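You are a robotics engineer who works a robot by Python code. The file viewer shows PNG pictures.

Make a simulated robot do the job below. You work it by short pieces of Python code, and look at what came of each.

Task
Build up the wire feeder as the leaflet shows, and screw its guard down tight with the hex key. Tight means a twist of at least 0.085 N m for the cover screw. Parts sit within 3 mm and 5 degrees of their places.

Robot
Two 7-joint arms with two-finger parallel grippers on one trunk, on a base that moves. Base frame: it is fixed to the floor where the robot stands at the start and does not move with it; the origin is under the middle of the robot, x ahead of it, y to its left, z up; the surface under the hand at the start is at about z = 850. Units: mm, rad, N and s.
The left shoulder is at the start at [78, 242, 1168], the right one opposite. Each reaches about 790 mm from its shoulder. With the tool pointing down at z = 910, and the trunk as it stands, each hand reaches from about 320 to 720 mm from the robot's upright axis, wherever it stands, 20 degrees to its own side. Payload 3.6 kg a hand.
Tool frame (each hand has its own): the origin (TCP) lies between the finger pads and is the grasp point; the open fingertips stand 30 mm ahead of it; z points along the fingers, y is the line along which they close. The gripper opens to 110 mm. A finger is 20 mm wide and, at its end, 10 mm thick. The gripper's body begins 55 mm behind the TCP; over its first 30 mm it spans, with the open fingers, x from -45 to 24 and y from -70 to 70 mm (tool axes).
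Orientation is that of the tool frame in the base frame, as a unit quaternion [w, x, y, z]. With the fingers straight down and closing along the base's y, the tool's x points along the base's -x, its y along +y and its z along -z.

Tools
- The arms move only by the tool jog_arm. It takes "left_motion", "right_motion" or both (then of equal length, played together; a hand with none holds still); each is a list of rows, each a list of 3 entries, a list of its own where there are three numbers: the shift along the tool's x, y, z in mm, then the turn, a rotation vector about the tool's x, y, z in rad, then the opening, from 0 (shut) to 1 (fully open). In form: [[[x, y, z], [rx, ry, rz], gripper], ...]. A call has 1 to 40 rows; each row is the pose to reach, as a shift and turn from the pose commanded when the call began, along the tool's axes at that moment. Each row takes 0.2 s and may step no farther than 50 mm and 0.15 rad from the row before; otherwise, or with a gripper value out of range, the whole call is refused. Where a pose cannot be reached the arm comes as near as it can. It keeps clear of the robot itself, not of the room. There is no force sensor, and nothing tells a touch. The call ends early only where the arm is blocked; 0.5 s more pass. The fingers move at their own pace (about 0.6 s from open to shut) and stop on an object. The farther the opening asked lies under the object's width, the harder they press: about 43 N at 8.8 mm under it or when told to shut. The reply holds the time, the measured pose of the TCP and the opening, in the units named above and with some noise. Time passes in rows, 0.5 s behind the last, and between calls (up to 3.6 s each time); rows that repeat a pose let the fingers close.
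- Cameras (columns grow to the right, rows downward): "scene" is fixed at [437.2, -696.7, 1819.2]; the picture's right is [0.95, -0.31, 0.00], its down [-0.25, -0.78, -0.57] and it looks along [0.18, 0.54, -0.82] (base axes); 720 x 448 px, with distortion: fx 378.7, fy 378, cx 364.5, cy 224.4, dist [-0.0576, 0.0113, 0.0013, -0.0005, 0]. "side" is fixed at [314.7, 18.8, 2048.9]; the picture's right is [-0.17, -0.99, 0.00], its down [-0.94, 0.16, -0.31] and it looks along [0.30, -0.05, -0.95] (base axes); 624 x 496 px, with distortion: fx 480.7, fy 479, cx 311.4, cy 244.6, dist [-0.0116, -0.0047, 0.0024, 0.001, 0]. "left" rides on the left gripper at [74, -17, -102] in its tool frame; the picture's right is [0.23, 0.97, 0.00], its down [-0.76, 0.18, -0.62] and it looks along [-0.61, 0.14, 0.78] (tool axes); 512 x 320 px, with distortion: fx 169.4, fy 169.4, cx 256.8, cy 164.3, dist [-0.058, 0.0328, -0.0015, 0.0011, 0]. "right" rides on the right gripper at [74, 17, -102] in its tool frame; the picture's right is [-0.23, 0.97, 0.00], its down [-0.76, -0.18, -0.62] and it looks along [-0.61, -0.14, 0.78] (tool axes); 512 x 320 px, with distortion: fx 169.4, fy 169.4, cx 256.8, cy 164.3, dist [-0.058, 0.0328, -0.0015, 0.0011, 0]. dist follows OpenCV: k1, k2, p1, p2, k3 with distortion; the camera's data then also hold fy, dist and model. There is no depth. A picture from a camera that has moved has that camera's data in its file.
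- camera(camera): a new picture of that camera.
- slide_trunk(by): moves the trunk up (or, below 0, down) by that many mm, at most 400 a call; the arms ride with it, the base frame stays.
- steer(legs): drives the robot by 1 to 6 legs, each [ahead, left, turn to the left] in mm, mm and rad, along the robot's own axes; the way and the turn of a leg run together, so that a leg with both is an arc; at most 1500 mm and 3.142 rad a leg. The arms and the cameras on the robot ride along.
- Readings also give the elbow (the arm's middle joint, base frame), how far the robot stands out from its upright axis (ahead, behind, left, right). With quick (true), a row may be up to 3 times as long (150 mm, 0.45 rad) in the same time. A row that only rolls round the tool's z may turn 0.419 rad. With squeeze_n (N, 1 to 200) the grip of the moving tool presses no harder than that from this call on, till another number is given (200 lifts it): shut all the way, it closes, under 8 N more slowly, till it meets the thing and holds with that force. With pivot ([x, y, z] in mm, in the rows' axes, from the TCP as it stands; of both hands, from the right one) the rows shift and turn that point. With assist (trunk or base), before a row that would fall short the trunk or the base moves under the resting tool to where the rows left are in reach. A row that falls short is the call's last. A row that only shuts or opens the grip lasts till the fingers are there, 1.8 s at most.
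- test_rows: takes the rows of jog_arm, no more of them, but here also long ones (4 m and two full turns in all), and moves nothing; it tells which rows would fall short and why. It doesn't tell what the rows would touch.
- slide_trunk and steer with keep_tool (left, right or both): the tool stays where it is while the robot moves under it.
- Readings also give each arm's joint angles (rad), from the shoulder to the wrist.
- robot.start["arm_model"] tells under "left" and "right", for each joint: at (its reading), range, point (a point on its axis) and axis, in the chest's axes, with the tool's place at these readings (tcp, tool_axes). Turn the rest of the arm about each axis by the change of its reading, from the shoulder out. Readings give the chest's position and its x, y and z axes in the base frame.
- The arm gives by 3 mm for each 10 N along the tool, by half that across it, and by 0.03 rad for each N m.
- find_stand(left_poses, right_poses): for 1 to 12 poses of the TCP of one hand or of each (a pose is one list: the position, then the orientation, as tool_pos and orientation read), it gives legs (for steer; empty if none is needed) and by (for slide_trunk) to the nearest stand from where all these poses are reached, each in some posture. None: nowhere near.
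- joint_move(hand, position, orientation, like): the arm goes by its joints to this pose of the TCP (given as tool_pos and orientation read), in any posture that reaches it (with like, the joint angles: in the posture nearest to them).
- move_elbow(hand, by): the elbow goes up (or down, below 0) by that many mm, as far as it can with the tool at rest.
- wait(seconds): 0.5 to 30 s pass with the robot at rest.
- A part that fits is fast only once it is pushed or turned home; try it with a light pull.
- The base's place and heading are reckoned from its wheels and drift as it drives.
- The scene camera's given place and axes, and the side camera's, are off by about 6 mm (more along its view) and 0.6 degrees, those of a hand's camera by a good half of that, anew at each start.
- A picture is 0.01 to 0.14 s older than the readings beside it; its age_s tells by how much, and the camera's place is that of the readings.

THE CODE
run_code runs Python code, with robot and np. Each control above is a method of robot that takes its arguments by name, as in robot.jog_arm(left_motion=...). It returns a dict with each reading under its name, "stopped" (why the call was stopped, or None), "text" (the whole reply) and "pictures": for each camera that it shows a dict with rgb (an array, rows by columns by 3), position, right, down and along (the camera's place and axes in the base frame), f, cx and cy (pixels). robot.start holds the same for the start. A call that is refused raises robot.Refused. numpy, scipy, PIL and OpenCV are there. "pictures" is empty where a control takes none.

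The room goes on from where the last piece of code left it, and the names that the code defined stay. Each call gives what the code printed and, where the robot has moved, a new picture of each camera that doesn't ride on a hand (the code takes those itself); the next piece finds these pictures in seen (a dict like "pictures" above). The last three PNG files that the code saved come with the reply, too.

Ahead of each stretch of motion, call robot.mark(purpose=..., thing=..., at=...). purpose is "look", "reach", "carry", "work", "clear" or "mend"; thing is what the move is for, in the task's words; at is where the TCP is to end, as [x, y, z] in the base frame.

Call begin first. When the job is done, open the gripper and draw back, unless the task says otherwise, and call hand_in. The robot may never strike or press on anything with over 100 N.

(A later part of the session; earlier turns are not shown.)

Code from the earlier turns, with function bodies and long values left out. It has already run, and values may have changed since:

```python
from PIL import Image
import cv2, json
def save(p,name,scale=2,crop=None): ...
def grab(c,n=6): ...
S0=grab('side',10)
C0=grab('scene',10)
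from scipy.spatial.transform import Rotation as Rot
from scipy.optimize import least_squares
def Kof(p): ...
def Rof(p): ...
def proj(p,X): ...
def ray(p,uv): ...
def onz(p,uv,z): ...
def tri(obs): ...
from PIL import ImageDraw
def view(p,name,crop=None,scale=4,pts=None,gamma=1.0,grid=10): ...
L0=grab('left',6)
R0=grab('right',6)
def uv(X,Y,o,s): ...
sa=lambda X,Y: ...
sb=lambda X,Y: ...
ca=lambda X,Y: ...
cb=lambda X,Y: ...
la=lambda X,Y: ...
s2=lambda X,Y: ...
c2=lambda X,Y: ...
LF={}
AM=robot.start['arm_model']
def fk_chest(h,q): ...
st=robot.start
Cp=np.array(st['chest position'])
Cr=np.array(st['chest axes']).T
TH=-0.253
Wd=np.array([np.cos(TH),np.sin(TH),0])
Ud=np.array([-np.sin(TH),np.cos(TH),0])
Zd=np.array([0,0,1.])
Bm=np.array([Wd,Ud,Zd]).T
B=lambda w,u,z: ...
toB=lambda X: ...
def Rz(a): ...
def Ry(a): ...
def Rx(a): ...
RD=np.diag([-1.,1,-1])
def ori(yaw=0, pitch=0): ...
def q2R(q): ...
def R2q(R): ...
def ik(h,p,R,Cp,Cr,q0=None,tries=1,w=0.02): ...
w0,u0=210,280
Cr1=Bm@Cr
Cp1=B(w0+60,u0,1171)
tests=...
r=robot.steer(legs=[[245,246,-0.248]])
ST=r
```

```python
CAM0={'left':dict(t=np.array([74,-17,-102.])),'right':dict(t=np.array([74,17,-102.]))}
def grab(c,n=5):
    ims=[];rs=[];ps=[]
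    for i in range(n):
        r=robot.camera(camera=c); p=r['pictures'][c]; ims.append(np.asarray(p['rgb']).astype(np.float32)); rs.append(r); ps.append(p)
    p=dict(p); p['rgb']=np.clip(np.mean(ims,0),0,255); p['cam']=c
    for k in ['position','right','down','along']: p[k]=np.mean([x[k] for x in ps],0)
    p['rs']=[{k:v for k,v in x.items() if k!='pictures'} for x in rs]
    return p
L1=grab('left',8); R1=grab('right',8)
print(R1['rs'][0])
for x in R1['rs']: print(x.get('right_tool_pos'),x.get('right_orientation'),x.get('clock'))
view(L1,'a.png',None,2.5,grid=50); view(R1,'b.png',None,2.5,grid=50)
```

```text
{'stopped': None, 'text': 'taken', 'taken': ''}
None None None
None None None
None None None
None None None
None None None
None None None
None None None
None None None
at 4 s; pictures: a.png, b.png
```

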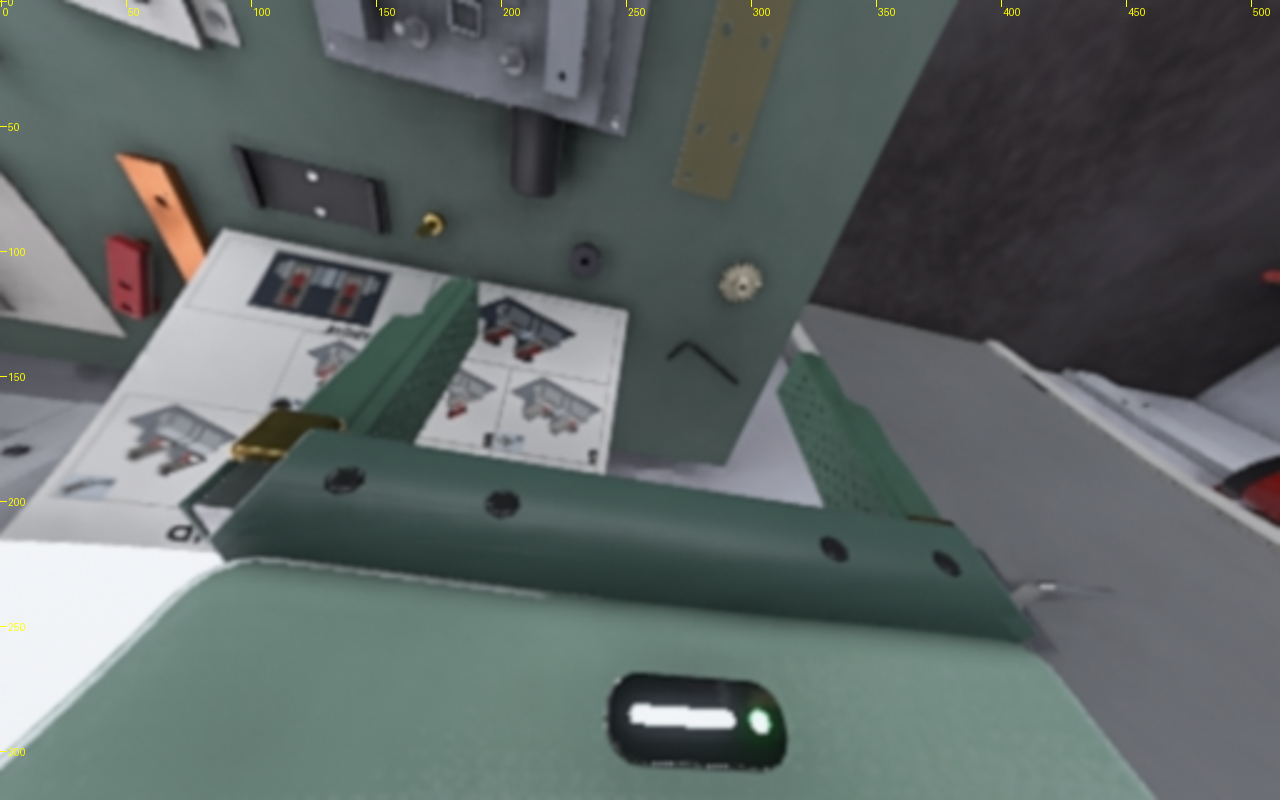

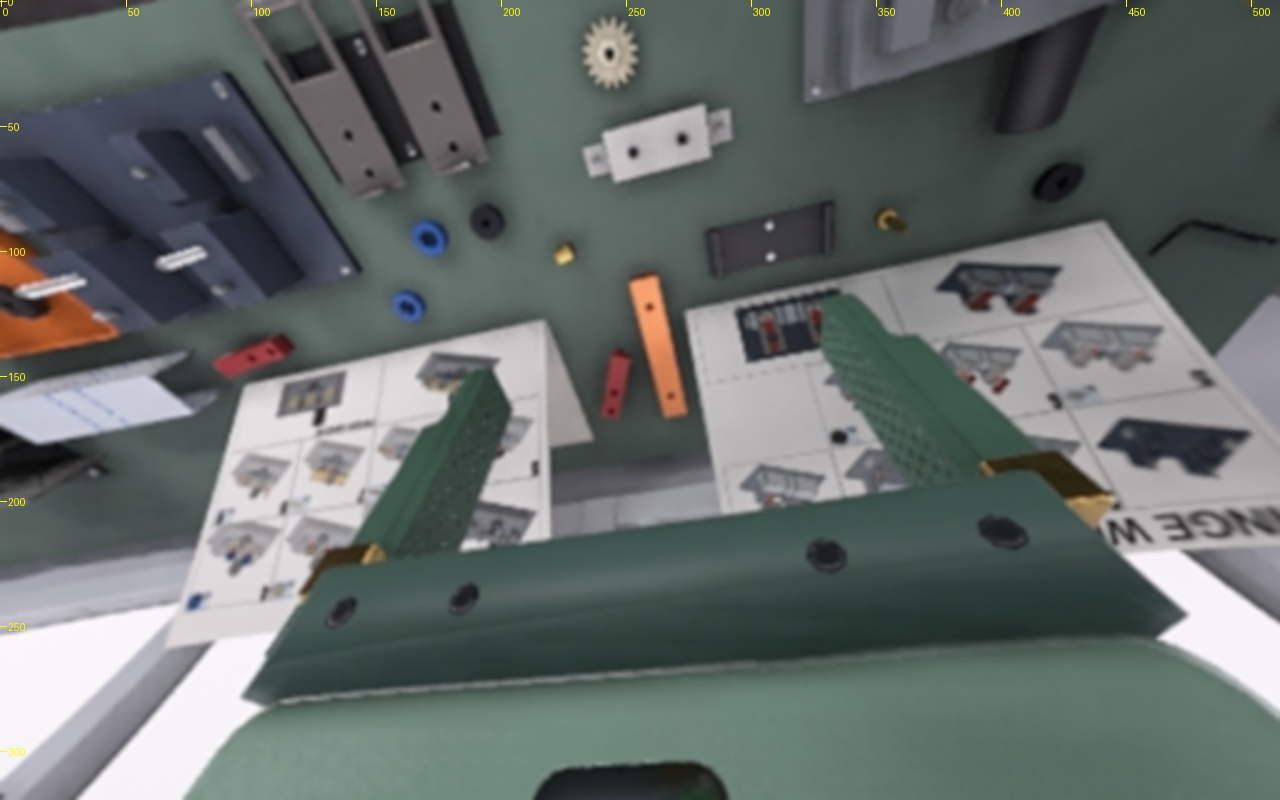

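```python
for h in ['left','right']:
    ps=[robot.camera(camera=h)['pictures'][h] for i in range(8)]
    for p in ps[:5]: print(p['position'],np.round(p['along']*1000,1),np.round(p['right']*1000,1))
    Rt=q2R(ST[h+'_orientation']); pt=np.array(ST[h+'_tool_pos'])
    pm=np.mean([p['position'] for p in ps],0)
    print(h,'mount',Rt.T@(pm-pt), np.round(Rof(ps[0])@Rt*1000))
    Rt=q2R(st[h+'_orientation']); pt=np.array(st[h+'_tool_pos']); p=L0 if h=='left' else R0
    print(h,'mount0',Rt.T@(p['position']-pt), np.round(Rof(p)@Rt*1000))
print(ST['right_orientation'],ST['right_tool_pos'],type(ST['right_tool_pos']))
print([a for a in dir(robot) if not a.startswith('_')])
```

```text
[ 720.8  328.5 1301.1] [ 623.1  -18.  -781.9] [ 28.6 999.6  -0.3]
[ 720.8  328.5 1301.1] [ 623.1  -18.  -781.9] [ 28.6 999.6  -0.3]
[ 720.8  328.5 1301.1] [ 623.1  -18.  -781.9] [ 28.6 999.6  -0.3]
[ 720.8  328.5 1301.1] [ 623.1  -18.  -781.9] [ 28.6 999.6  -0.3]
[ 720.8  328.5 1301.1] [ 623.1  -18.  -781.9] [ 28.6 999.6  -0.3]
left mount [  75.26  -14.89 -103.21] [[ 226.  974.    2.]
 [-761.  178. -623.]
 [-607.  139.  782.]]
left mount0 [  72.94  -17.95 -101.84] [[ 226.  974.    3.]
 [-762.  178. -623.]
 [-608.  138.  782.]]
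[ 627.2  -40.9 1306.5] [ 548.8 -293.9 -782.6] [468.2 883.7  -3.4]
[ 627.2  -40.9 1306.5] [ 548.8 -293.9 -782.6] [468.2 883.7  -3.4]
[ 627.2  -40.9 1306.5] [ 548.8 -293.9 -782.6] [468.2 883.7  -3.4]
[ 627.2  -40.9 1306.5] [ 548.8 -293.9 -782.6] [468.2 883.7  -3.4]
[ 627.2  -40.9 1306.5] [ 548.8 -293.9 -782.6] [468.2 883.7  -3.4]
right mount [  72.72   19.55 -102.6 ] [[-227.  974.    3.]
 [-763. -175. -622.]
 [-606. -144.  783.]]
right mount0 [  74.1   17.8 -102.4] [[-226.  974.   -1.]
 [-763. -178. -622.]
 [-606. -140.  783.]]
[0.0, 0.129, 0.992, 0.0] [692.5, -78.4, 1203.9] <class 'list'>
['Refused', 'start']
at 4 s; pictures: none, as the robot has not moved
```

```python
for i in range(6):
    r=robot.wait(seconds=0.5); p=robot.camera(camera='right')['pictures']['right']; pl=robot.camera(camera='left')['pictures']['left']
    print(r['clock'],r['right_tool_pos'],r['right_orientation'],p['position'],np.round(p['along']*1000,1),'|',r['left_tool_pos'],pl['position'],r['robot x, y, heading'],r['chest position'])
```

```text
4.2 [692.3, -78.8, 1203.8] [0.0, 0.129, 0.992, 0.0] [ 627.   -41.3 1306.3] [ 549.  -293.5 -782.6] | [797.1, 323.6, 1197.9] [ 720.5  328.  1301. ] [278.0, 207.9, -0.259] [332.9, 196.0, 1170.2]
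4.8 [692.1, -78.9, 1203.8] [0.0, 0.129, 0.992, 0.0] [ 626.9  -41.4 1306.3] [ 549.  -293.5 -782.6] | [796.9, 323.5, 1197.9] [ 719.8  326.3 1300.5] [277.9, 207.8, -0.259] [332.8, 195.9, 1170.2]
5.3 [692.1, -78.9, 1203.8] [0.0, 0.129, 0.992, 0.0] [ 626.9  -41.4 1306.4] [ 549.  -293.5 -782.6] | [796.9, 323.5, 1197.9] [ 719.8  326.4 1300.5] [277.9, 207.8, -0.259] [332.8, 195.9, 1170.2]
5.8 [692.2, -78.9, 1203.8] [0.0, 0.129, 0.992, 0.0] [ 626.9  -41.4 1306.4] [ 549.  -293.5 -782.6] | [797.0, 323.5, 1198.0] [ 719.9  326.4 1300.5] [277.9, 207.8, -0.259] [332.8, 195.9, 1170.2]
6.3 [692.2, -78.9, 1203.8] [0.0, 0.129, 0.992, 0.0] [ 626.9  -41.4 1306.4] [ 549.  -293.5 -782.6] | [797.0, 323.5, 1197.9] [ 719.9  326.4 1300.5] [277.9, 207.8, -0.259] [332.8, 195.9, 1170.2]
6.8 [692.2, -78.9, 1203.8] [0.0, 0.129, 0.992, 0.0] [ 626.9  -41.4 1306.4] [ 549.  -293.5 -782.6] | [797.0, 323.5, 1197.9] [ 719.9  326.4 1300.5] [277.9, 207.8, -0.259] [332.8, 195.9, 1170.2]
at 7 s; pictures: scene, side
```

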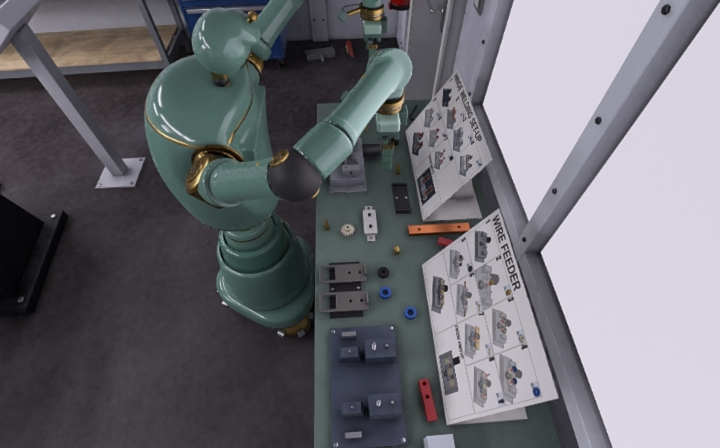

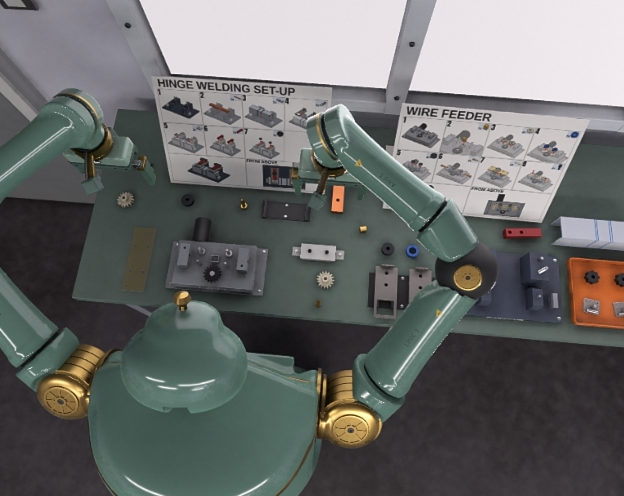

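```python
ST=r
L2=grab('left',8); R2=grab('right',8)
def gray(p): return np.asarray(p['rgb'],np.float32).mean(2)
def shift(a,b,box):
    x0,y0,x1,y1=box; A=gray(a)[y0:y1,x0:x1].copy(); Bb=gray(b)[y0:y1,x0:x1].copy()
    w=np.eye(2,3,dtype=np.float32); cc,w=cv2.findTransformECC(A,Bb,w,cv2.MOTION_TRANSLATION,(3,200,1e-7)); return w[:,2]
for a,b,boxes in [(L1,L2,[(90,50,170,100),(215,90,310,125),(130,0,260,60),(130,170,350,240)]),(R1,R2,[(150,70,240,130),(230,5,300,80),(130,200,420,250)])]:
    for bx in boxes:
        c=((bx[0]+bx[2])/2,(bx[1]+bx[3])/2); X=onz(a,c,860); print(shift(a,b,bx),'pred',proj(b,X)[0]-c)
for h,p in [('left',L2),('right',R2)]:
    Rt=q2R(ST[h+'_orientation']); pt=np.array(ST[h+'_tool_pos']); print(Rt.T@(p['position']-pt), np.round(Rof(p)@Rt*1000).ravel())
print(np.round(Rot.from_matrix(Rof(L1).T@Rof(L2)).as_rotvec()*1000,2))
```

```text
[0.03 0.04] pred [0.64 0.47]
[0.02 0.09] pred [0.63 0.41]
[0.23 0.29] pred [0.81 0.52]
[0.09 0.  ] pred [0.39 0.27]
[0.17 0.02] pred [0.12 0.03]
[0.16 0.05] pred [0.18 0.02]
[0.07 0.02] pred [0.07 0.02]
[  75.34  -16.56 -102.61] [ 226.  974.    1. -762.  178. -623. -607.  140.  782.]
[  72.72   19.55 -102.6 ] [-227.  974.    3. -763. -175. -622. -606. -143.  783.]
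[-0.97 -0.06 -0.15]
at 7 s; pictures: none, as the robot has not moved
```

```python
from scipy.spatial.transform import Slerp
def meas(h,r=None):
    r=r or ST; return np.array(r[h+'_tool_pos'],float),q2R(r[h+'_orientation'])
CMD={h:dict(p=meas(h)[0],R=meas(h)[1],g=1.0) for h in ['left','right']}
def rv(R): return Rot.from_matrix(R).as_rotvec()
def Rv(v): return Rot.from_rotvec(v).as_matrix()
def WP(p=None,R=None,g=None,v=45,blend=40,wr=0.135): return dict(p=p,R=R,g=g,v=v,blend=blend,wr=wr)
def plan(h,wps,start=None,ease=True):
    c=dict(start or CMD[h]); nodes=[dict(c)]
    for w in wps:
        c=dict(c)
        for k in 'pRg':
            if w[k] is not None: c[k]=w[k] if k=='g' else np.array(w[k],float)
        c.update(v=w['v'],blend=w['blend'],wr=w['wr']); nodes.append(c)
    def lerp(a,b,t): return dict(p=a['p']+(b['p']-a['p'])*t,R=a['R']@Rv(rv(a['R'].T@b['R'])*t),g=a['g']+(b['g']-a['g'])*t,v=b['v'],wr=b['wr'])
    n=len(nodes); Ls=[max(np.linalg.norm(nodes[i+1]['p']-nodes[i]['p']),1e-6) for i in range(n-1)]
    bl=[0]+[min(nodes[i]['blend'],.5*Ls[i-1],.5*Ls[i]) for i in range(1,n-1)]+[0]
    D=[]
    for i in range(n-1):
        t0=bl[i]/Ls[i]; t1=1-bl[i+1]/Ls[i]
        for t in np.linspace(t0,t1,60): D.append(lerp(nodes[i],nodes[i+1],t))
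        if i<n-2 and bl[i+1]>0:
            a=D[-1]; m=nodes[i+1]; b=lerp(nodes[i+1],nodes[i+2],bl[i+1]/Ls[i+1])
            for t in np.linspace(0,1,30)[1:-1]:
                x=lerp(lerp(a,m,t),lerp(m,b,t),t); x['v']=a['v']+(b['v']-a['v'])*t; x['wr']=min(a['wr'],b['wr']); D.append(x)
    dt=[]
    for a,b in zip(D[:-1],D[1:]):
        dr=rv(a['R'].T@b['R'])
        dt.append(max(np.linalg.norm(b['p']-a['p'])/b['v'],np.linalg.norm(dr)/b['wr'],abs(b['g']-a['g'])/0.33,1e-9))
    T=np.r_[0,np.cumsum(dt)]; tot=T[-1]
    N=int(np.ceil(tot+(1.0 if ease and tot>1 else 0)-1e-6)); N=max(N,1)
    wts=np.ones(N)
    if ease and N>2: wts[0]=wts[-1]=.5
    ts=np.cumsum(wts)/wts.sum()*tot; out=[]
    for t in ts:
        i=min(max(np.searchsorted(T,t)-1,0),len(D)-2); out.append(lerp(D[i],D[i+1],min(1,(t-T[i])/dt[i])))
    out[-1]=dict(nodes[-1]); return out
def rows_of(h,poses):
    c=CMD[h]
    return [[[float(x) for x in c['R'].T@(q['p']-c['p'])],[float(x) for x in rv(c['R'].T@q['R'])],float(np.clip(q['g'],0,1))] for q in poses]
LOG=[]
def report(h):
    p,R=meas(h); print(h,'at',toB(p),'err',toB(p-CMD[h]['p']),'mrad',np.round(toB(rv(R@CMD[h]['R'].T))*1000),'w',ST[h+'_width'],'q',np.array(ST[h+'_joint angles']))
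def run(quiet=False,kw={},**pl):
    global ST
    N=max(len(v) for v in pl.values())
    pl={h:list(v)+[v[-1]]*(N-len(v)) for h,v in pl.items()}
    for s in range(0,N,40):
        args={h+'_motion':rows_of(h,v[s:s+40]) for h,v in pl.items()}
        r=robot.jog_arm(**args,**kw); ST=r
        for h,v in pl.items():
            q=v[s:s+40][-1]; CMD[h]=dict(p=q['p'].copy(),R=q['R'].copy(),g=q['g'])
        LOG.append(({h:dict(CMD[h]) for h in CMD},{k:v for k,v in r.items() if k!='pictures'}))
        if r['stopped']: print('STOPPED',r['stopped'],r['text']); break
    if not quiet:
        print('t',r['clock'],'rows',N,'chest',toB(r['chest position']))
        for h in pl: report(h)
    return r
def go(h,*wps,kw={},quiet=False,hold=0):
    ps=plan(h,wps); return run(quiet=quiet,kw=kw,**{h:ps+[ps[-1]]*hold})
def test(h,*wps):
    r=robot.test_rows(**{h+'_motion':rows_of(h,plan(h,wps))[:40]}); print(r['text'])
def mark(purpose,thing,p): robot.mark(purpose=purpose,thing=thing,at=[float(round(x,1)) for x in p])
def chest(): return np.array(ST['chest position']),np.array(ST['chest axes']).T
def snap(h,n=5):
    p=grab(h,n); p['tp'],p['tR']=meas(h); p['cp']=CMD[h]['p'].copy(); p['cR']=CMD[h]['R'].copy(); p['width']=ST[h+'_width']; p['q']=np.array(ST[h+'_joint angles']); p['chest']=chest(); del p['rs']; return p
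L2=snap('left',8); R2=snap('right',8)
print(toB(CMD['right']['p']),toB(CMD['left']['p']))
for roll in [0,15,30]:
    Rl=ori(0,-48)@Rz(np.radians(roll))
    print(roll); test('right',WP(B(830,-250,1068),Rl,0))
    print(ik('right',B(830,-250,1068),Rl,*chest(),ST['right_joint angles'])[0])
```

```text
[ 689.91   96.88 1203.8 ] [ 690.65  512.7  1197.9 ]
0
right hand would fall short: row 9, 10 (row 9: joint 3, 7 at its end (1 is at the shoulder); short by 12.0 mm and 0.017 rad; another posture of the arm reaches the last pose; with assist the robot looks for a place from which the rows are in reach)
(np.float64(0.5977284987426902), array([ 2.52,  1.17, -2.57,  1.48, -1.66,  0.61, -3.  ]))
15
every row is in reach
(np.float64(4.803489276962703e-05), array([ 2.01,  1.29, -1.84,  1.45, -1.88,  0.88, -2.9 ]))
30
every row is in reach
(np.float64(5.3663338870435135e-05), array([ 2.  ,  1.29, -1.82,  1.45, -1.88,  0.88, -2.64]))
at 7 s; pictures: scene, side
```

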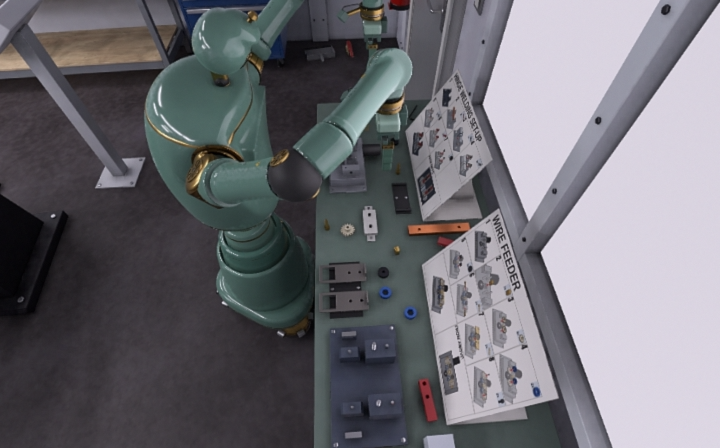

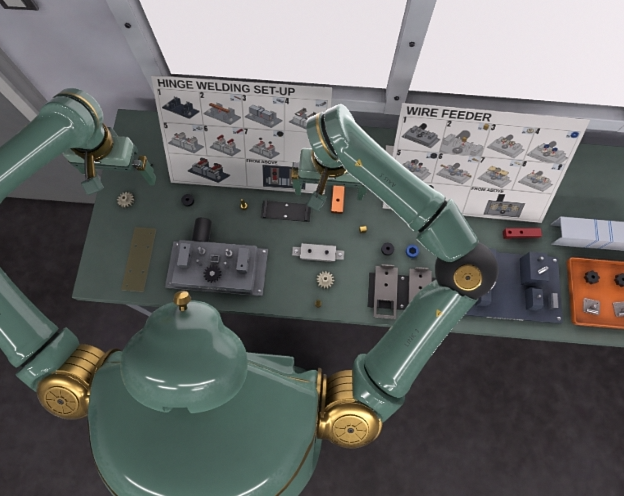

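```python
pl=B(828,-240,1062); Rl=ori(0,-48)@Rz(np.radians(15))
mark("look","leaflet",pl)
go('right',WP(pl,Rl,0.0))
R3=snap('right',8)
def rect(p,O,a,b,wa,wb,res,name=None,gamma=1):
    ii,jj=np.meshgrid(np.arange(0,wa,res),np.arange(0,wb,res))
    X=O+ii.reshape(-1,1)*a+jj.reshape(-1,1)*b
    q=proj(p,X).astype(np.float32).reshape(ii.shape+(2,))
    im=cv2.remap(np.asarray(p['rgb'],np.float32),q[...,0],q[...,1],cv2.INTER_CUBIC)
    im=Image.fromarray((255*(np.clip(im,0,255)/255)**gamma).astype(np.uint8))
    if name: im.save(name)
    return im
la_=(LF['TR']-LF['TL']);la_/=np.linalg.norm(la_); lb_=LF['BL']-LF['TL']; lb_/=np.linalg.norm(lb_)
view(R3,'a.png',None,2.5,grid=50)
rect(R3,LF['TL']-10*la_,la_,lb_,435,300,0.28,'b.png')
```

```text
t 9.3 rows 10 chest [ 273.17  272.97 1170.3 ]
right at [ 826.8  -241.22 1060.3 ] err [-1.2  -1.22 -1.7 ] mrad [-2.  6.  1.] w 0.0 q [ 1.93  1.31 -1.75  1.49 -1.95  0.9  -2.86]
at 9 s; pictures: scene, side, a.png, b.png
```

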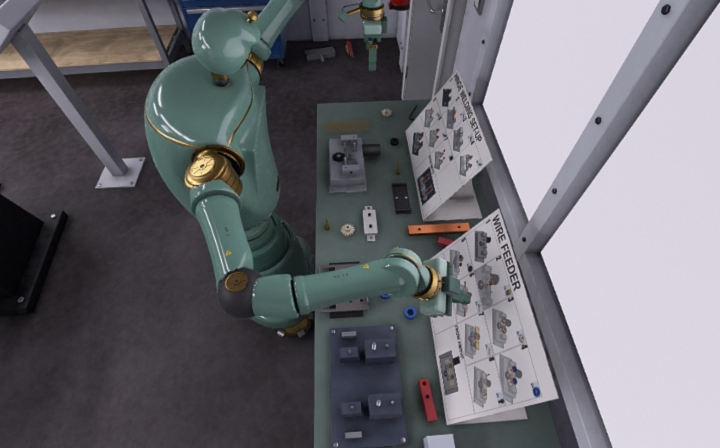

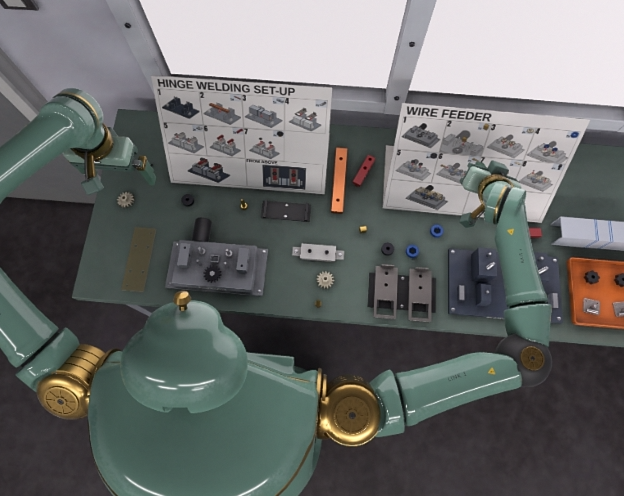

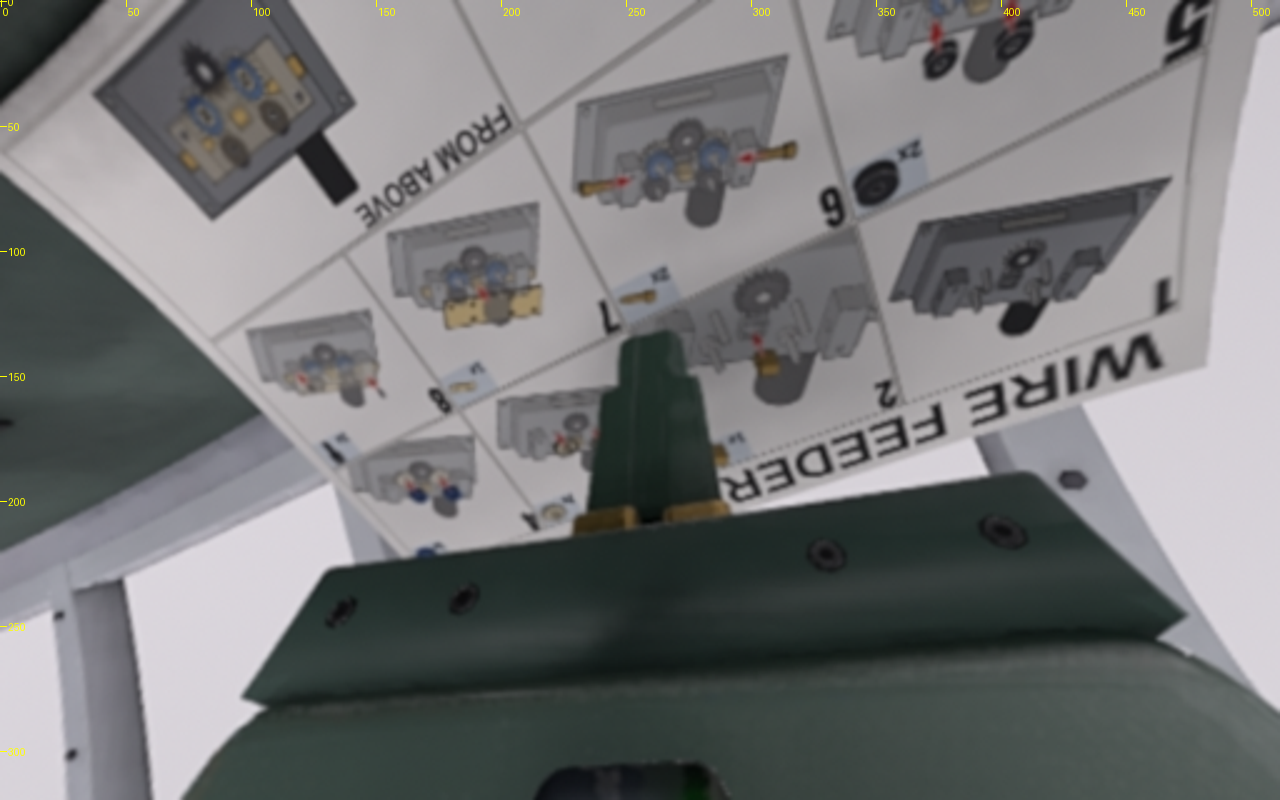

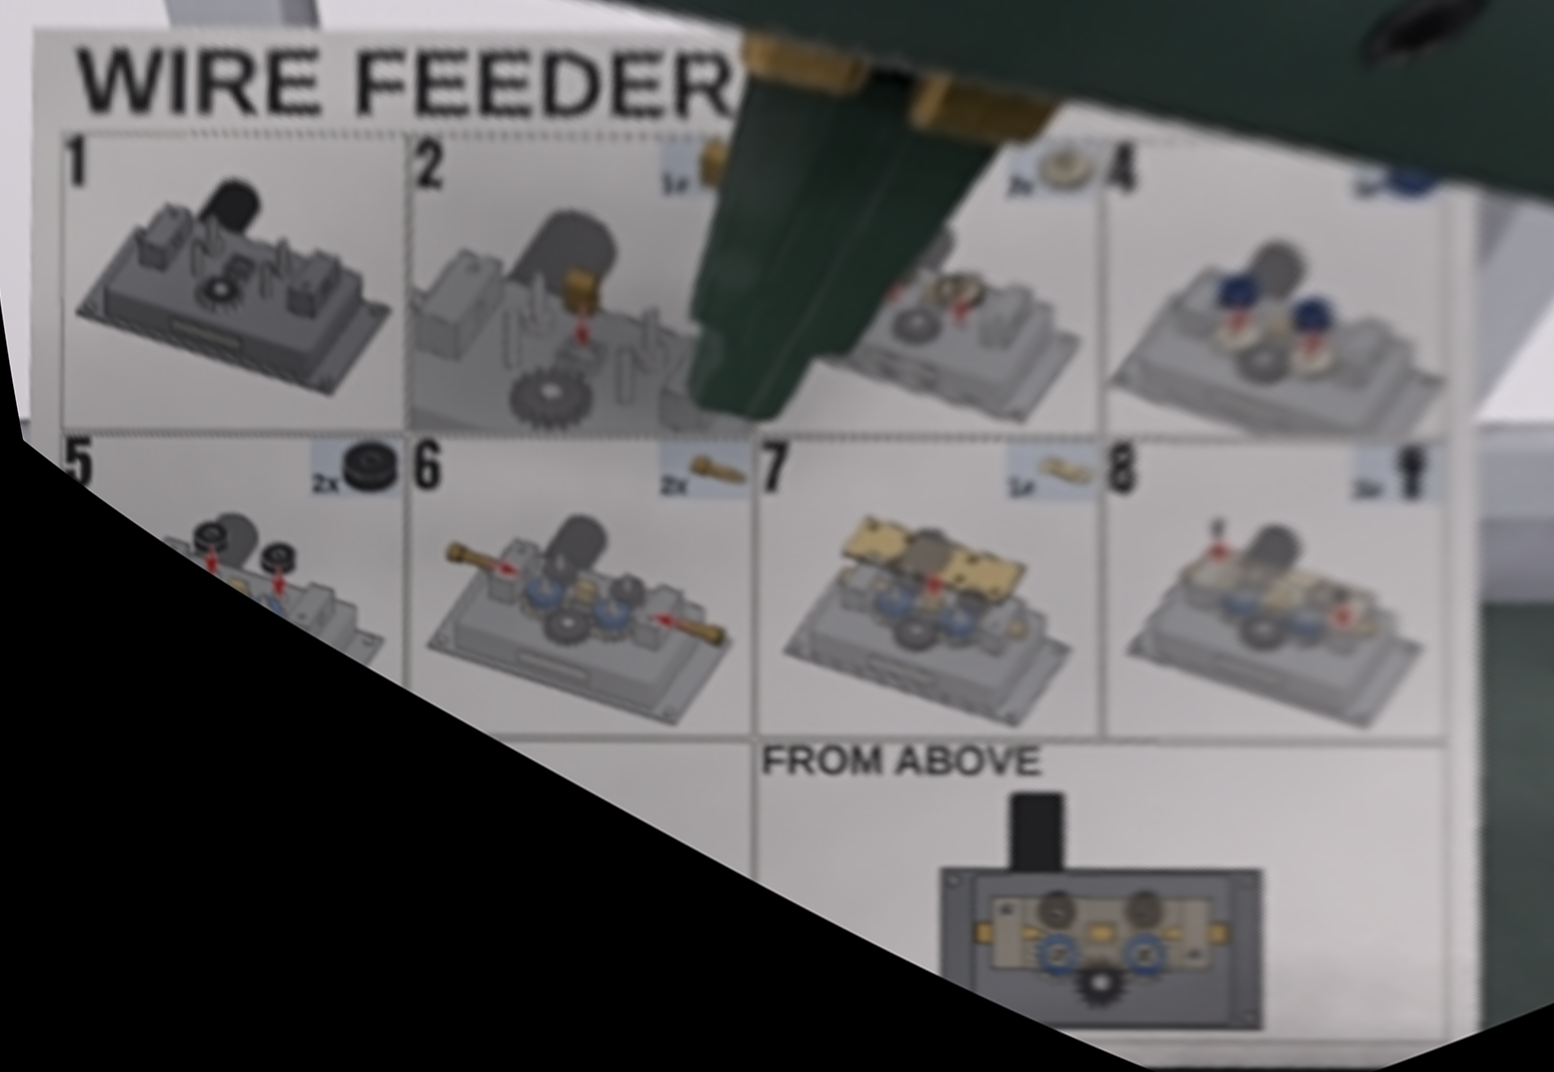

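```python
R3b=grab('right',25); R3['rgb']=(R3b['rgb']*25+R3['rgb']*8)/33
O=LF['TL']-10*la_
def sharp(im,amt=1.2,s=6):
    a=np.asarray(im,np.float32); b=cv2.GaussianBlur(a,(0,0),s); return Image.fromarray(np.clip((a+amt*(a-b))*1.25,0,255).astype(np.uint8))
sharp(rect(R3,O+255*la_+215*lb_,la_,lb_,105,80,0.09),1.2,10).save('a.png')
sharp(rect(R3,O+112*la_+36*lb_,la_,lb_,100,170,0.14),1.2,8).save('b.png')
sharp(rect(R3,O+210*la_+120*lb_,la_,lb_,200,90,0.14),1.2,8).save('c.png')
```

```text
at 9 s; pictures: a.png, b.png, c.png
```

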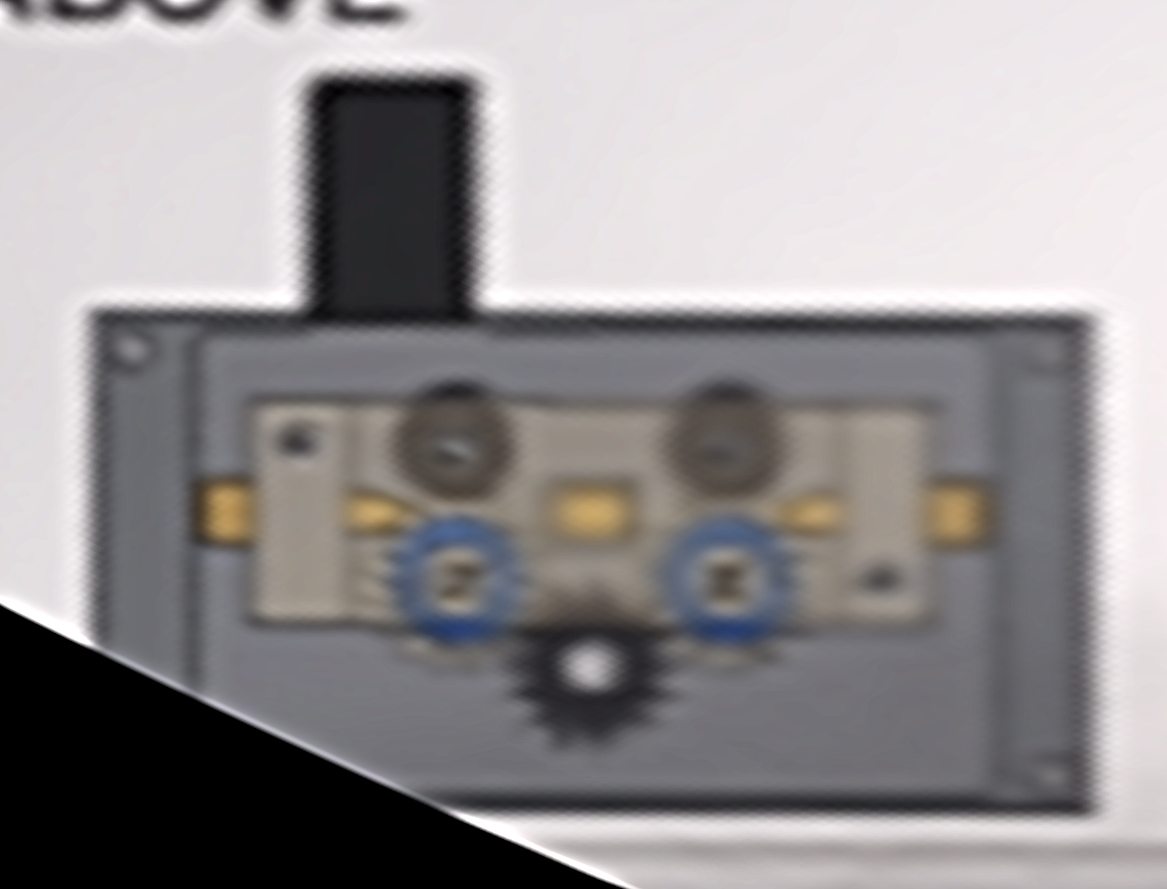

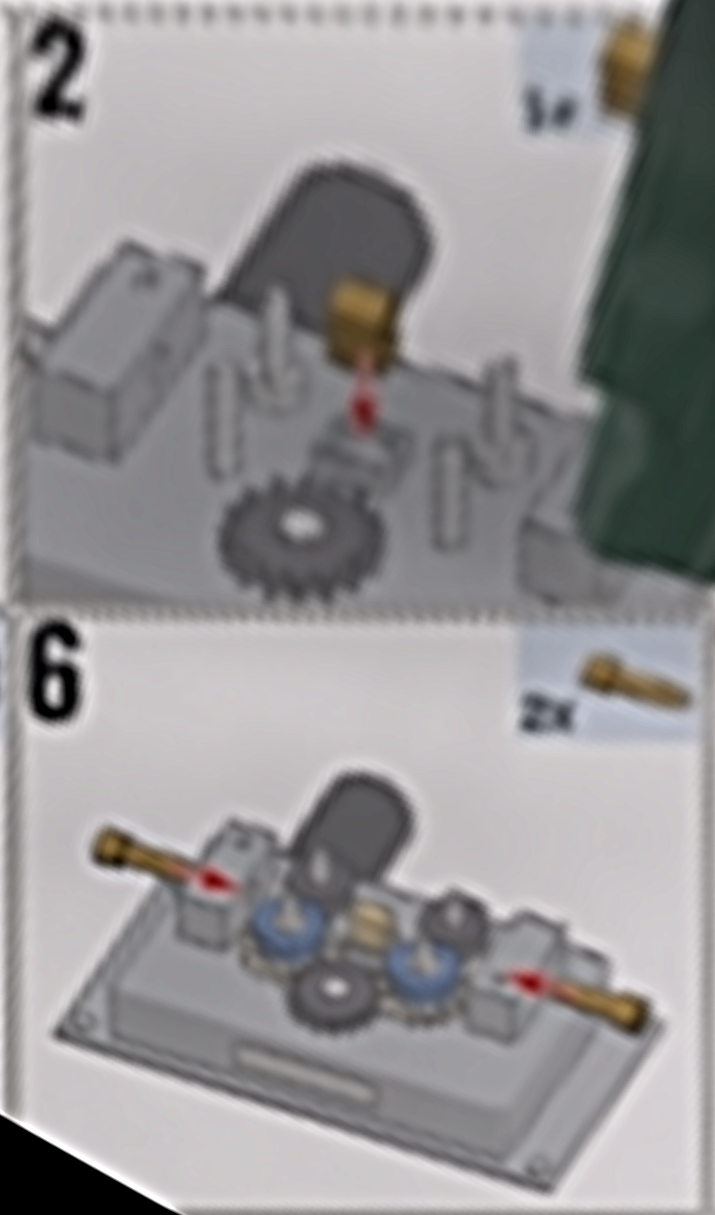

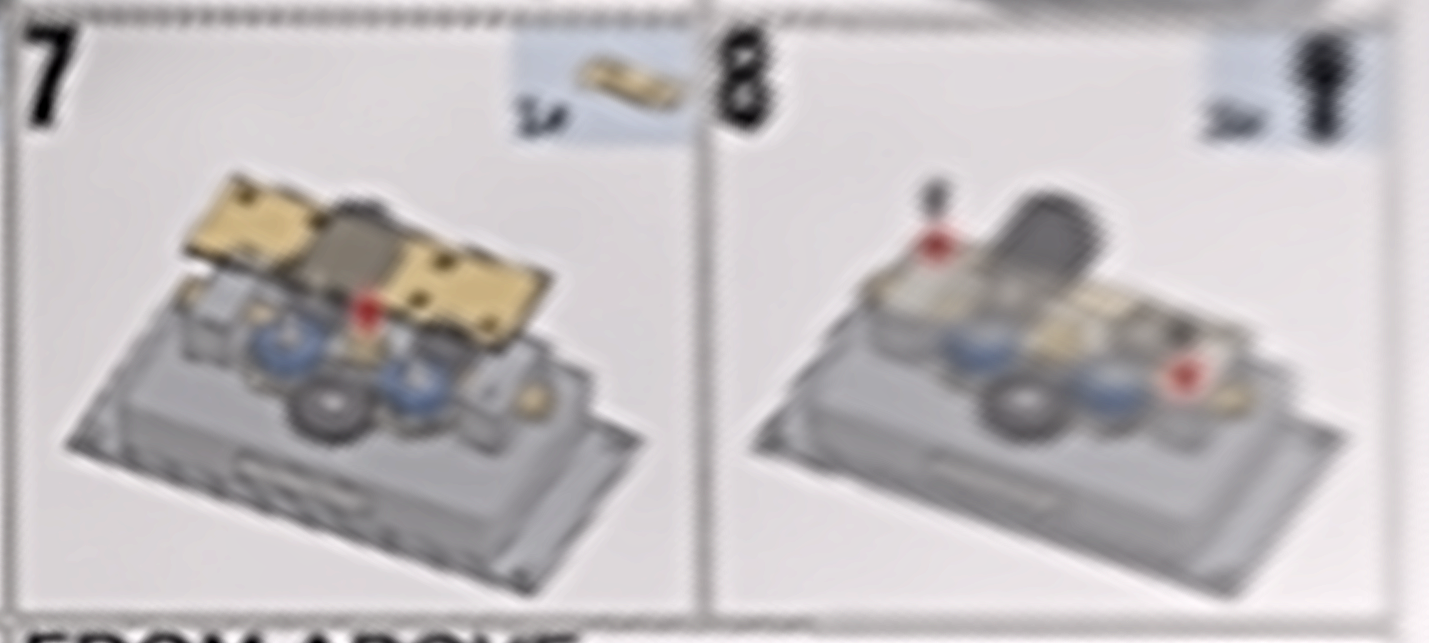

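```python
pp=B(727,0,960)
mark("reach","centre guide",B(727,0,897))
go('right',WP(pp,ori(0),0.45))
R4=snap('right',8)
view(R4,'a.png',None,2.5,grid=50)
view(R4,'b.png',(220,50,320,150),10)
```

```text
t 11.4 rows 8 chest [ 273.14  273.48 1170.  ]
right at [728.11   1.09 958.8 ] err [ 1.11  1.09 -1.2 ] mrad [-1.  4. -2.] w 49.9 q [ 1.96  0.85 -1.94  1.71 -1.93  1.62 -2.81]
at 11 s; pictures: scene, side, a.png, b.png
```

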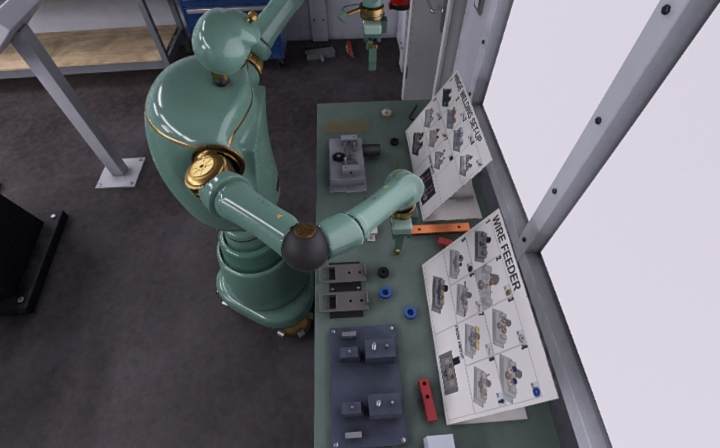

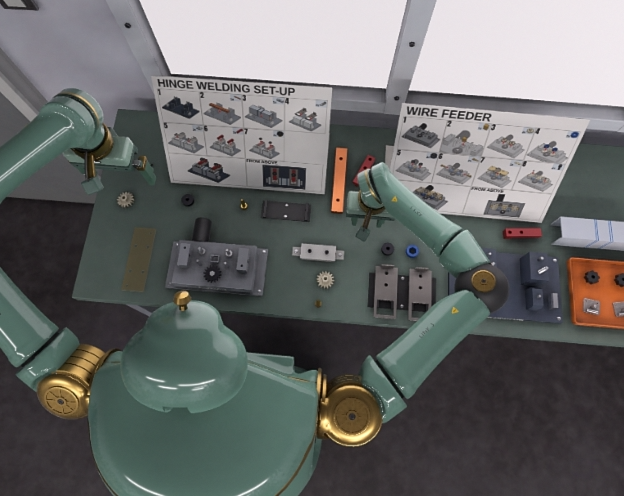

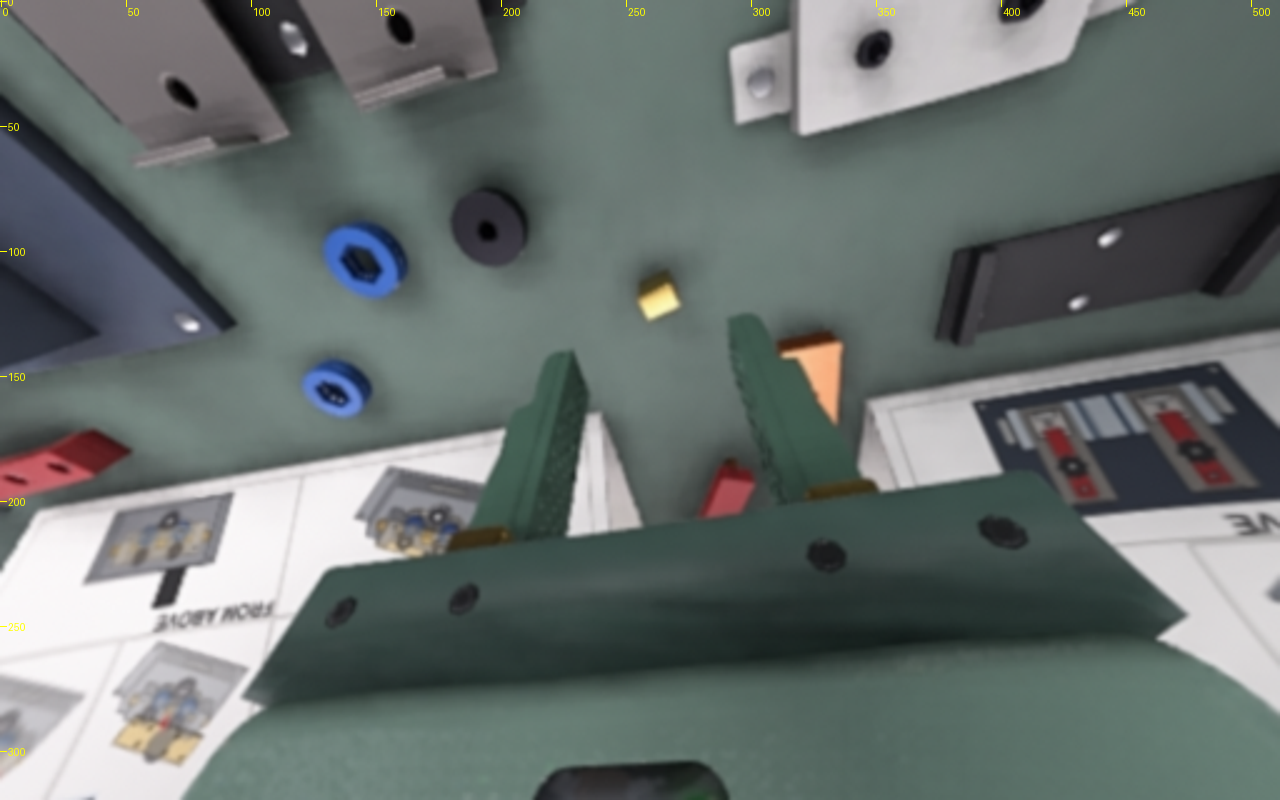

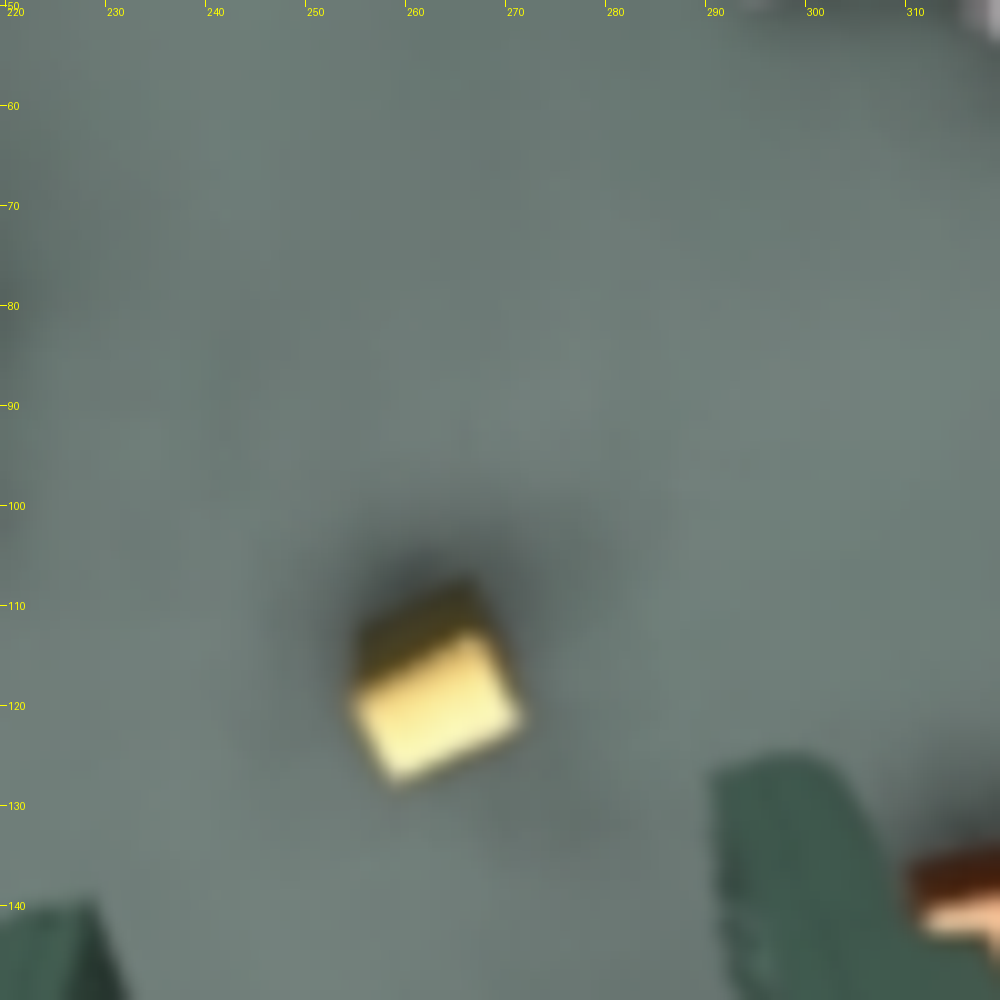

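```python
def mountR(h):
    s=1 if h=='left' else -1
    al=np.array([-74,17*s,102.]); al=np.array([-0.6068,0.1397*s,0.7825]); al/=np.linalg.norm(al)
    rt=np.array([al[1],-al[0],0]); rt/=np.linalg.norm(rt); dn=np.cross(al,rt); return np.array([rt,dn,al])
print(mountR('left'),mountR('right'))
MT={h:dict(t=CAM0[h]['t'].copy(),R=mountR(h)) for h in ['left','right']}
def camat(p,tp,tR,mt=None):
    m=mt or MT[p['cam']]; q=dict(p); M=m['R']@tR.T
    q.update(position=tp+tR@m['t'],right=M[0],down=M[1],along=M[2]); return q
def toolcam(p): return camat(p,np.zeros(3),np.eye(3))
def lines(im,p,segs,crop,scale,col=(255,0,0)):
    d=ImageDraw.Draw(im)
    for s in segs:
        q=(proj(p,np.array(s))-np.array(crop[:2])+.5)*scale; d.line([tuple(x) for x in q],fill=col,width=1)
    return im
def fingers(w):
    S=[]
    for s in (1,-1):
        y0,y1=s*w/2,s*(w/2+10)
        S+=[[(10,y0,-20),(10,y0,30),(-10,y0,30),(-10,y0,-20)],[(10,y0,30),(10,y1,30),(10,y1,10)]]
    return S
for p,n,cr,sc in [(R4,'a.png',(190,105,350,225),8),(R3,'b.png',(215,115,315,225),9),(L2,'c.png',(110,95,400,225),5)]:
    lines(view(p,None,cr,sc,gamma=.7),toolcam(p),fingers(p['width']),cr,sc).save(n)
for p in [R2,R3,R4]:
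    print(p['tR'].T@(p['position']-p['tp']),np.round(rv(mountR('right').T@Rof(p)@p['tR'])*1000,1))
```

```text
[[ 0.22  0.97  0.  ]
 [-0.76  0.18 -0.62]
 [-0.61  0.14  0.78]] [[-0.22  0.97  0.  ]
 [-0.76 -0.18 -0.62]
 [-0.61 -0.14  0.78]]
[  72.72   19.55 -102.6 ] [-2.9 -0.9 -2.2]
[ 72.72  17.51 -99.97] [-3.3  2.  -2. ]
[  74.37   15.31 -103.31] [ 1.8 -0.9 -2.4]
at 11 s; pictures: a.png, b.png, c.png
```

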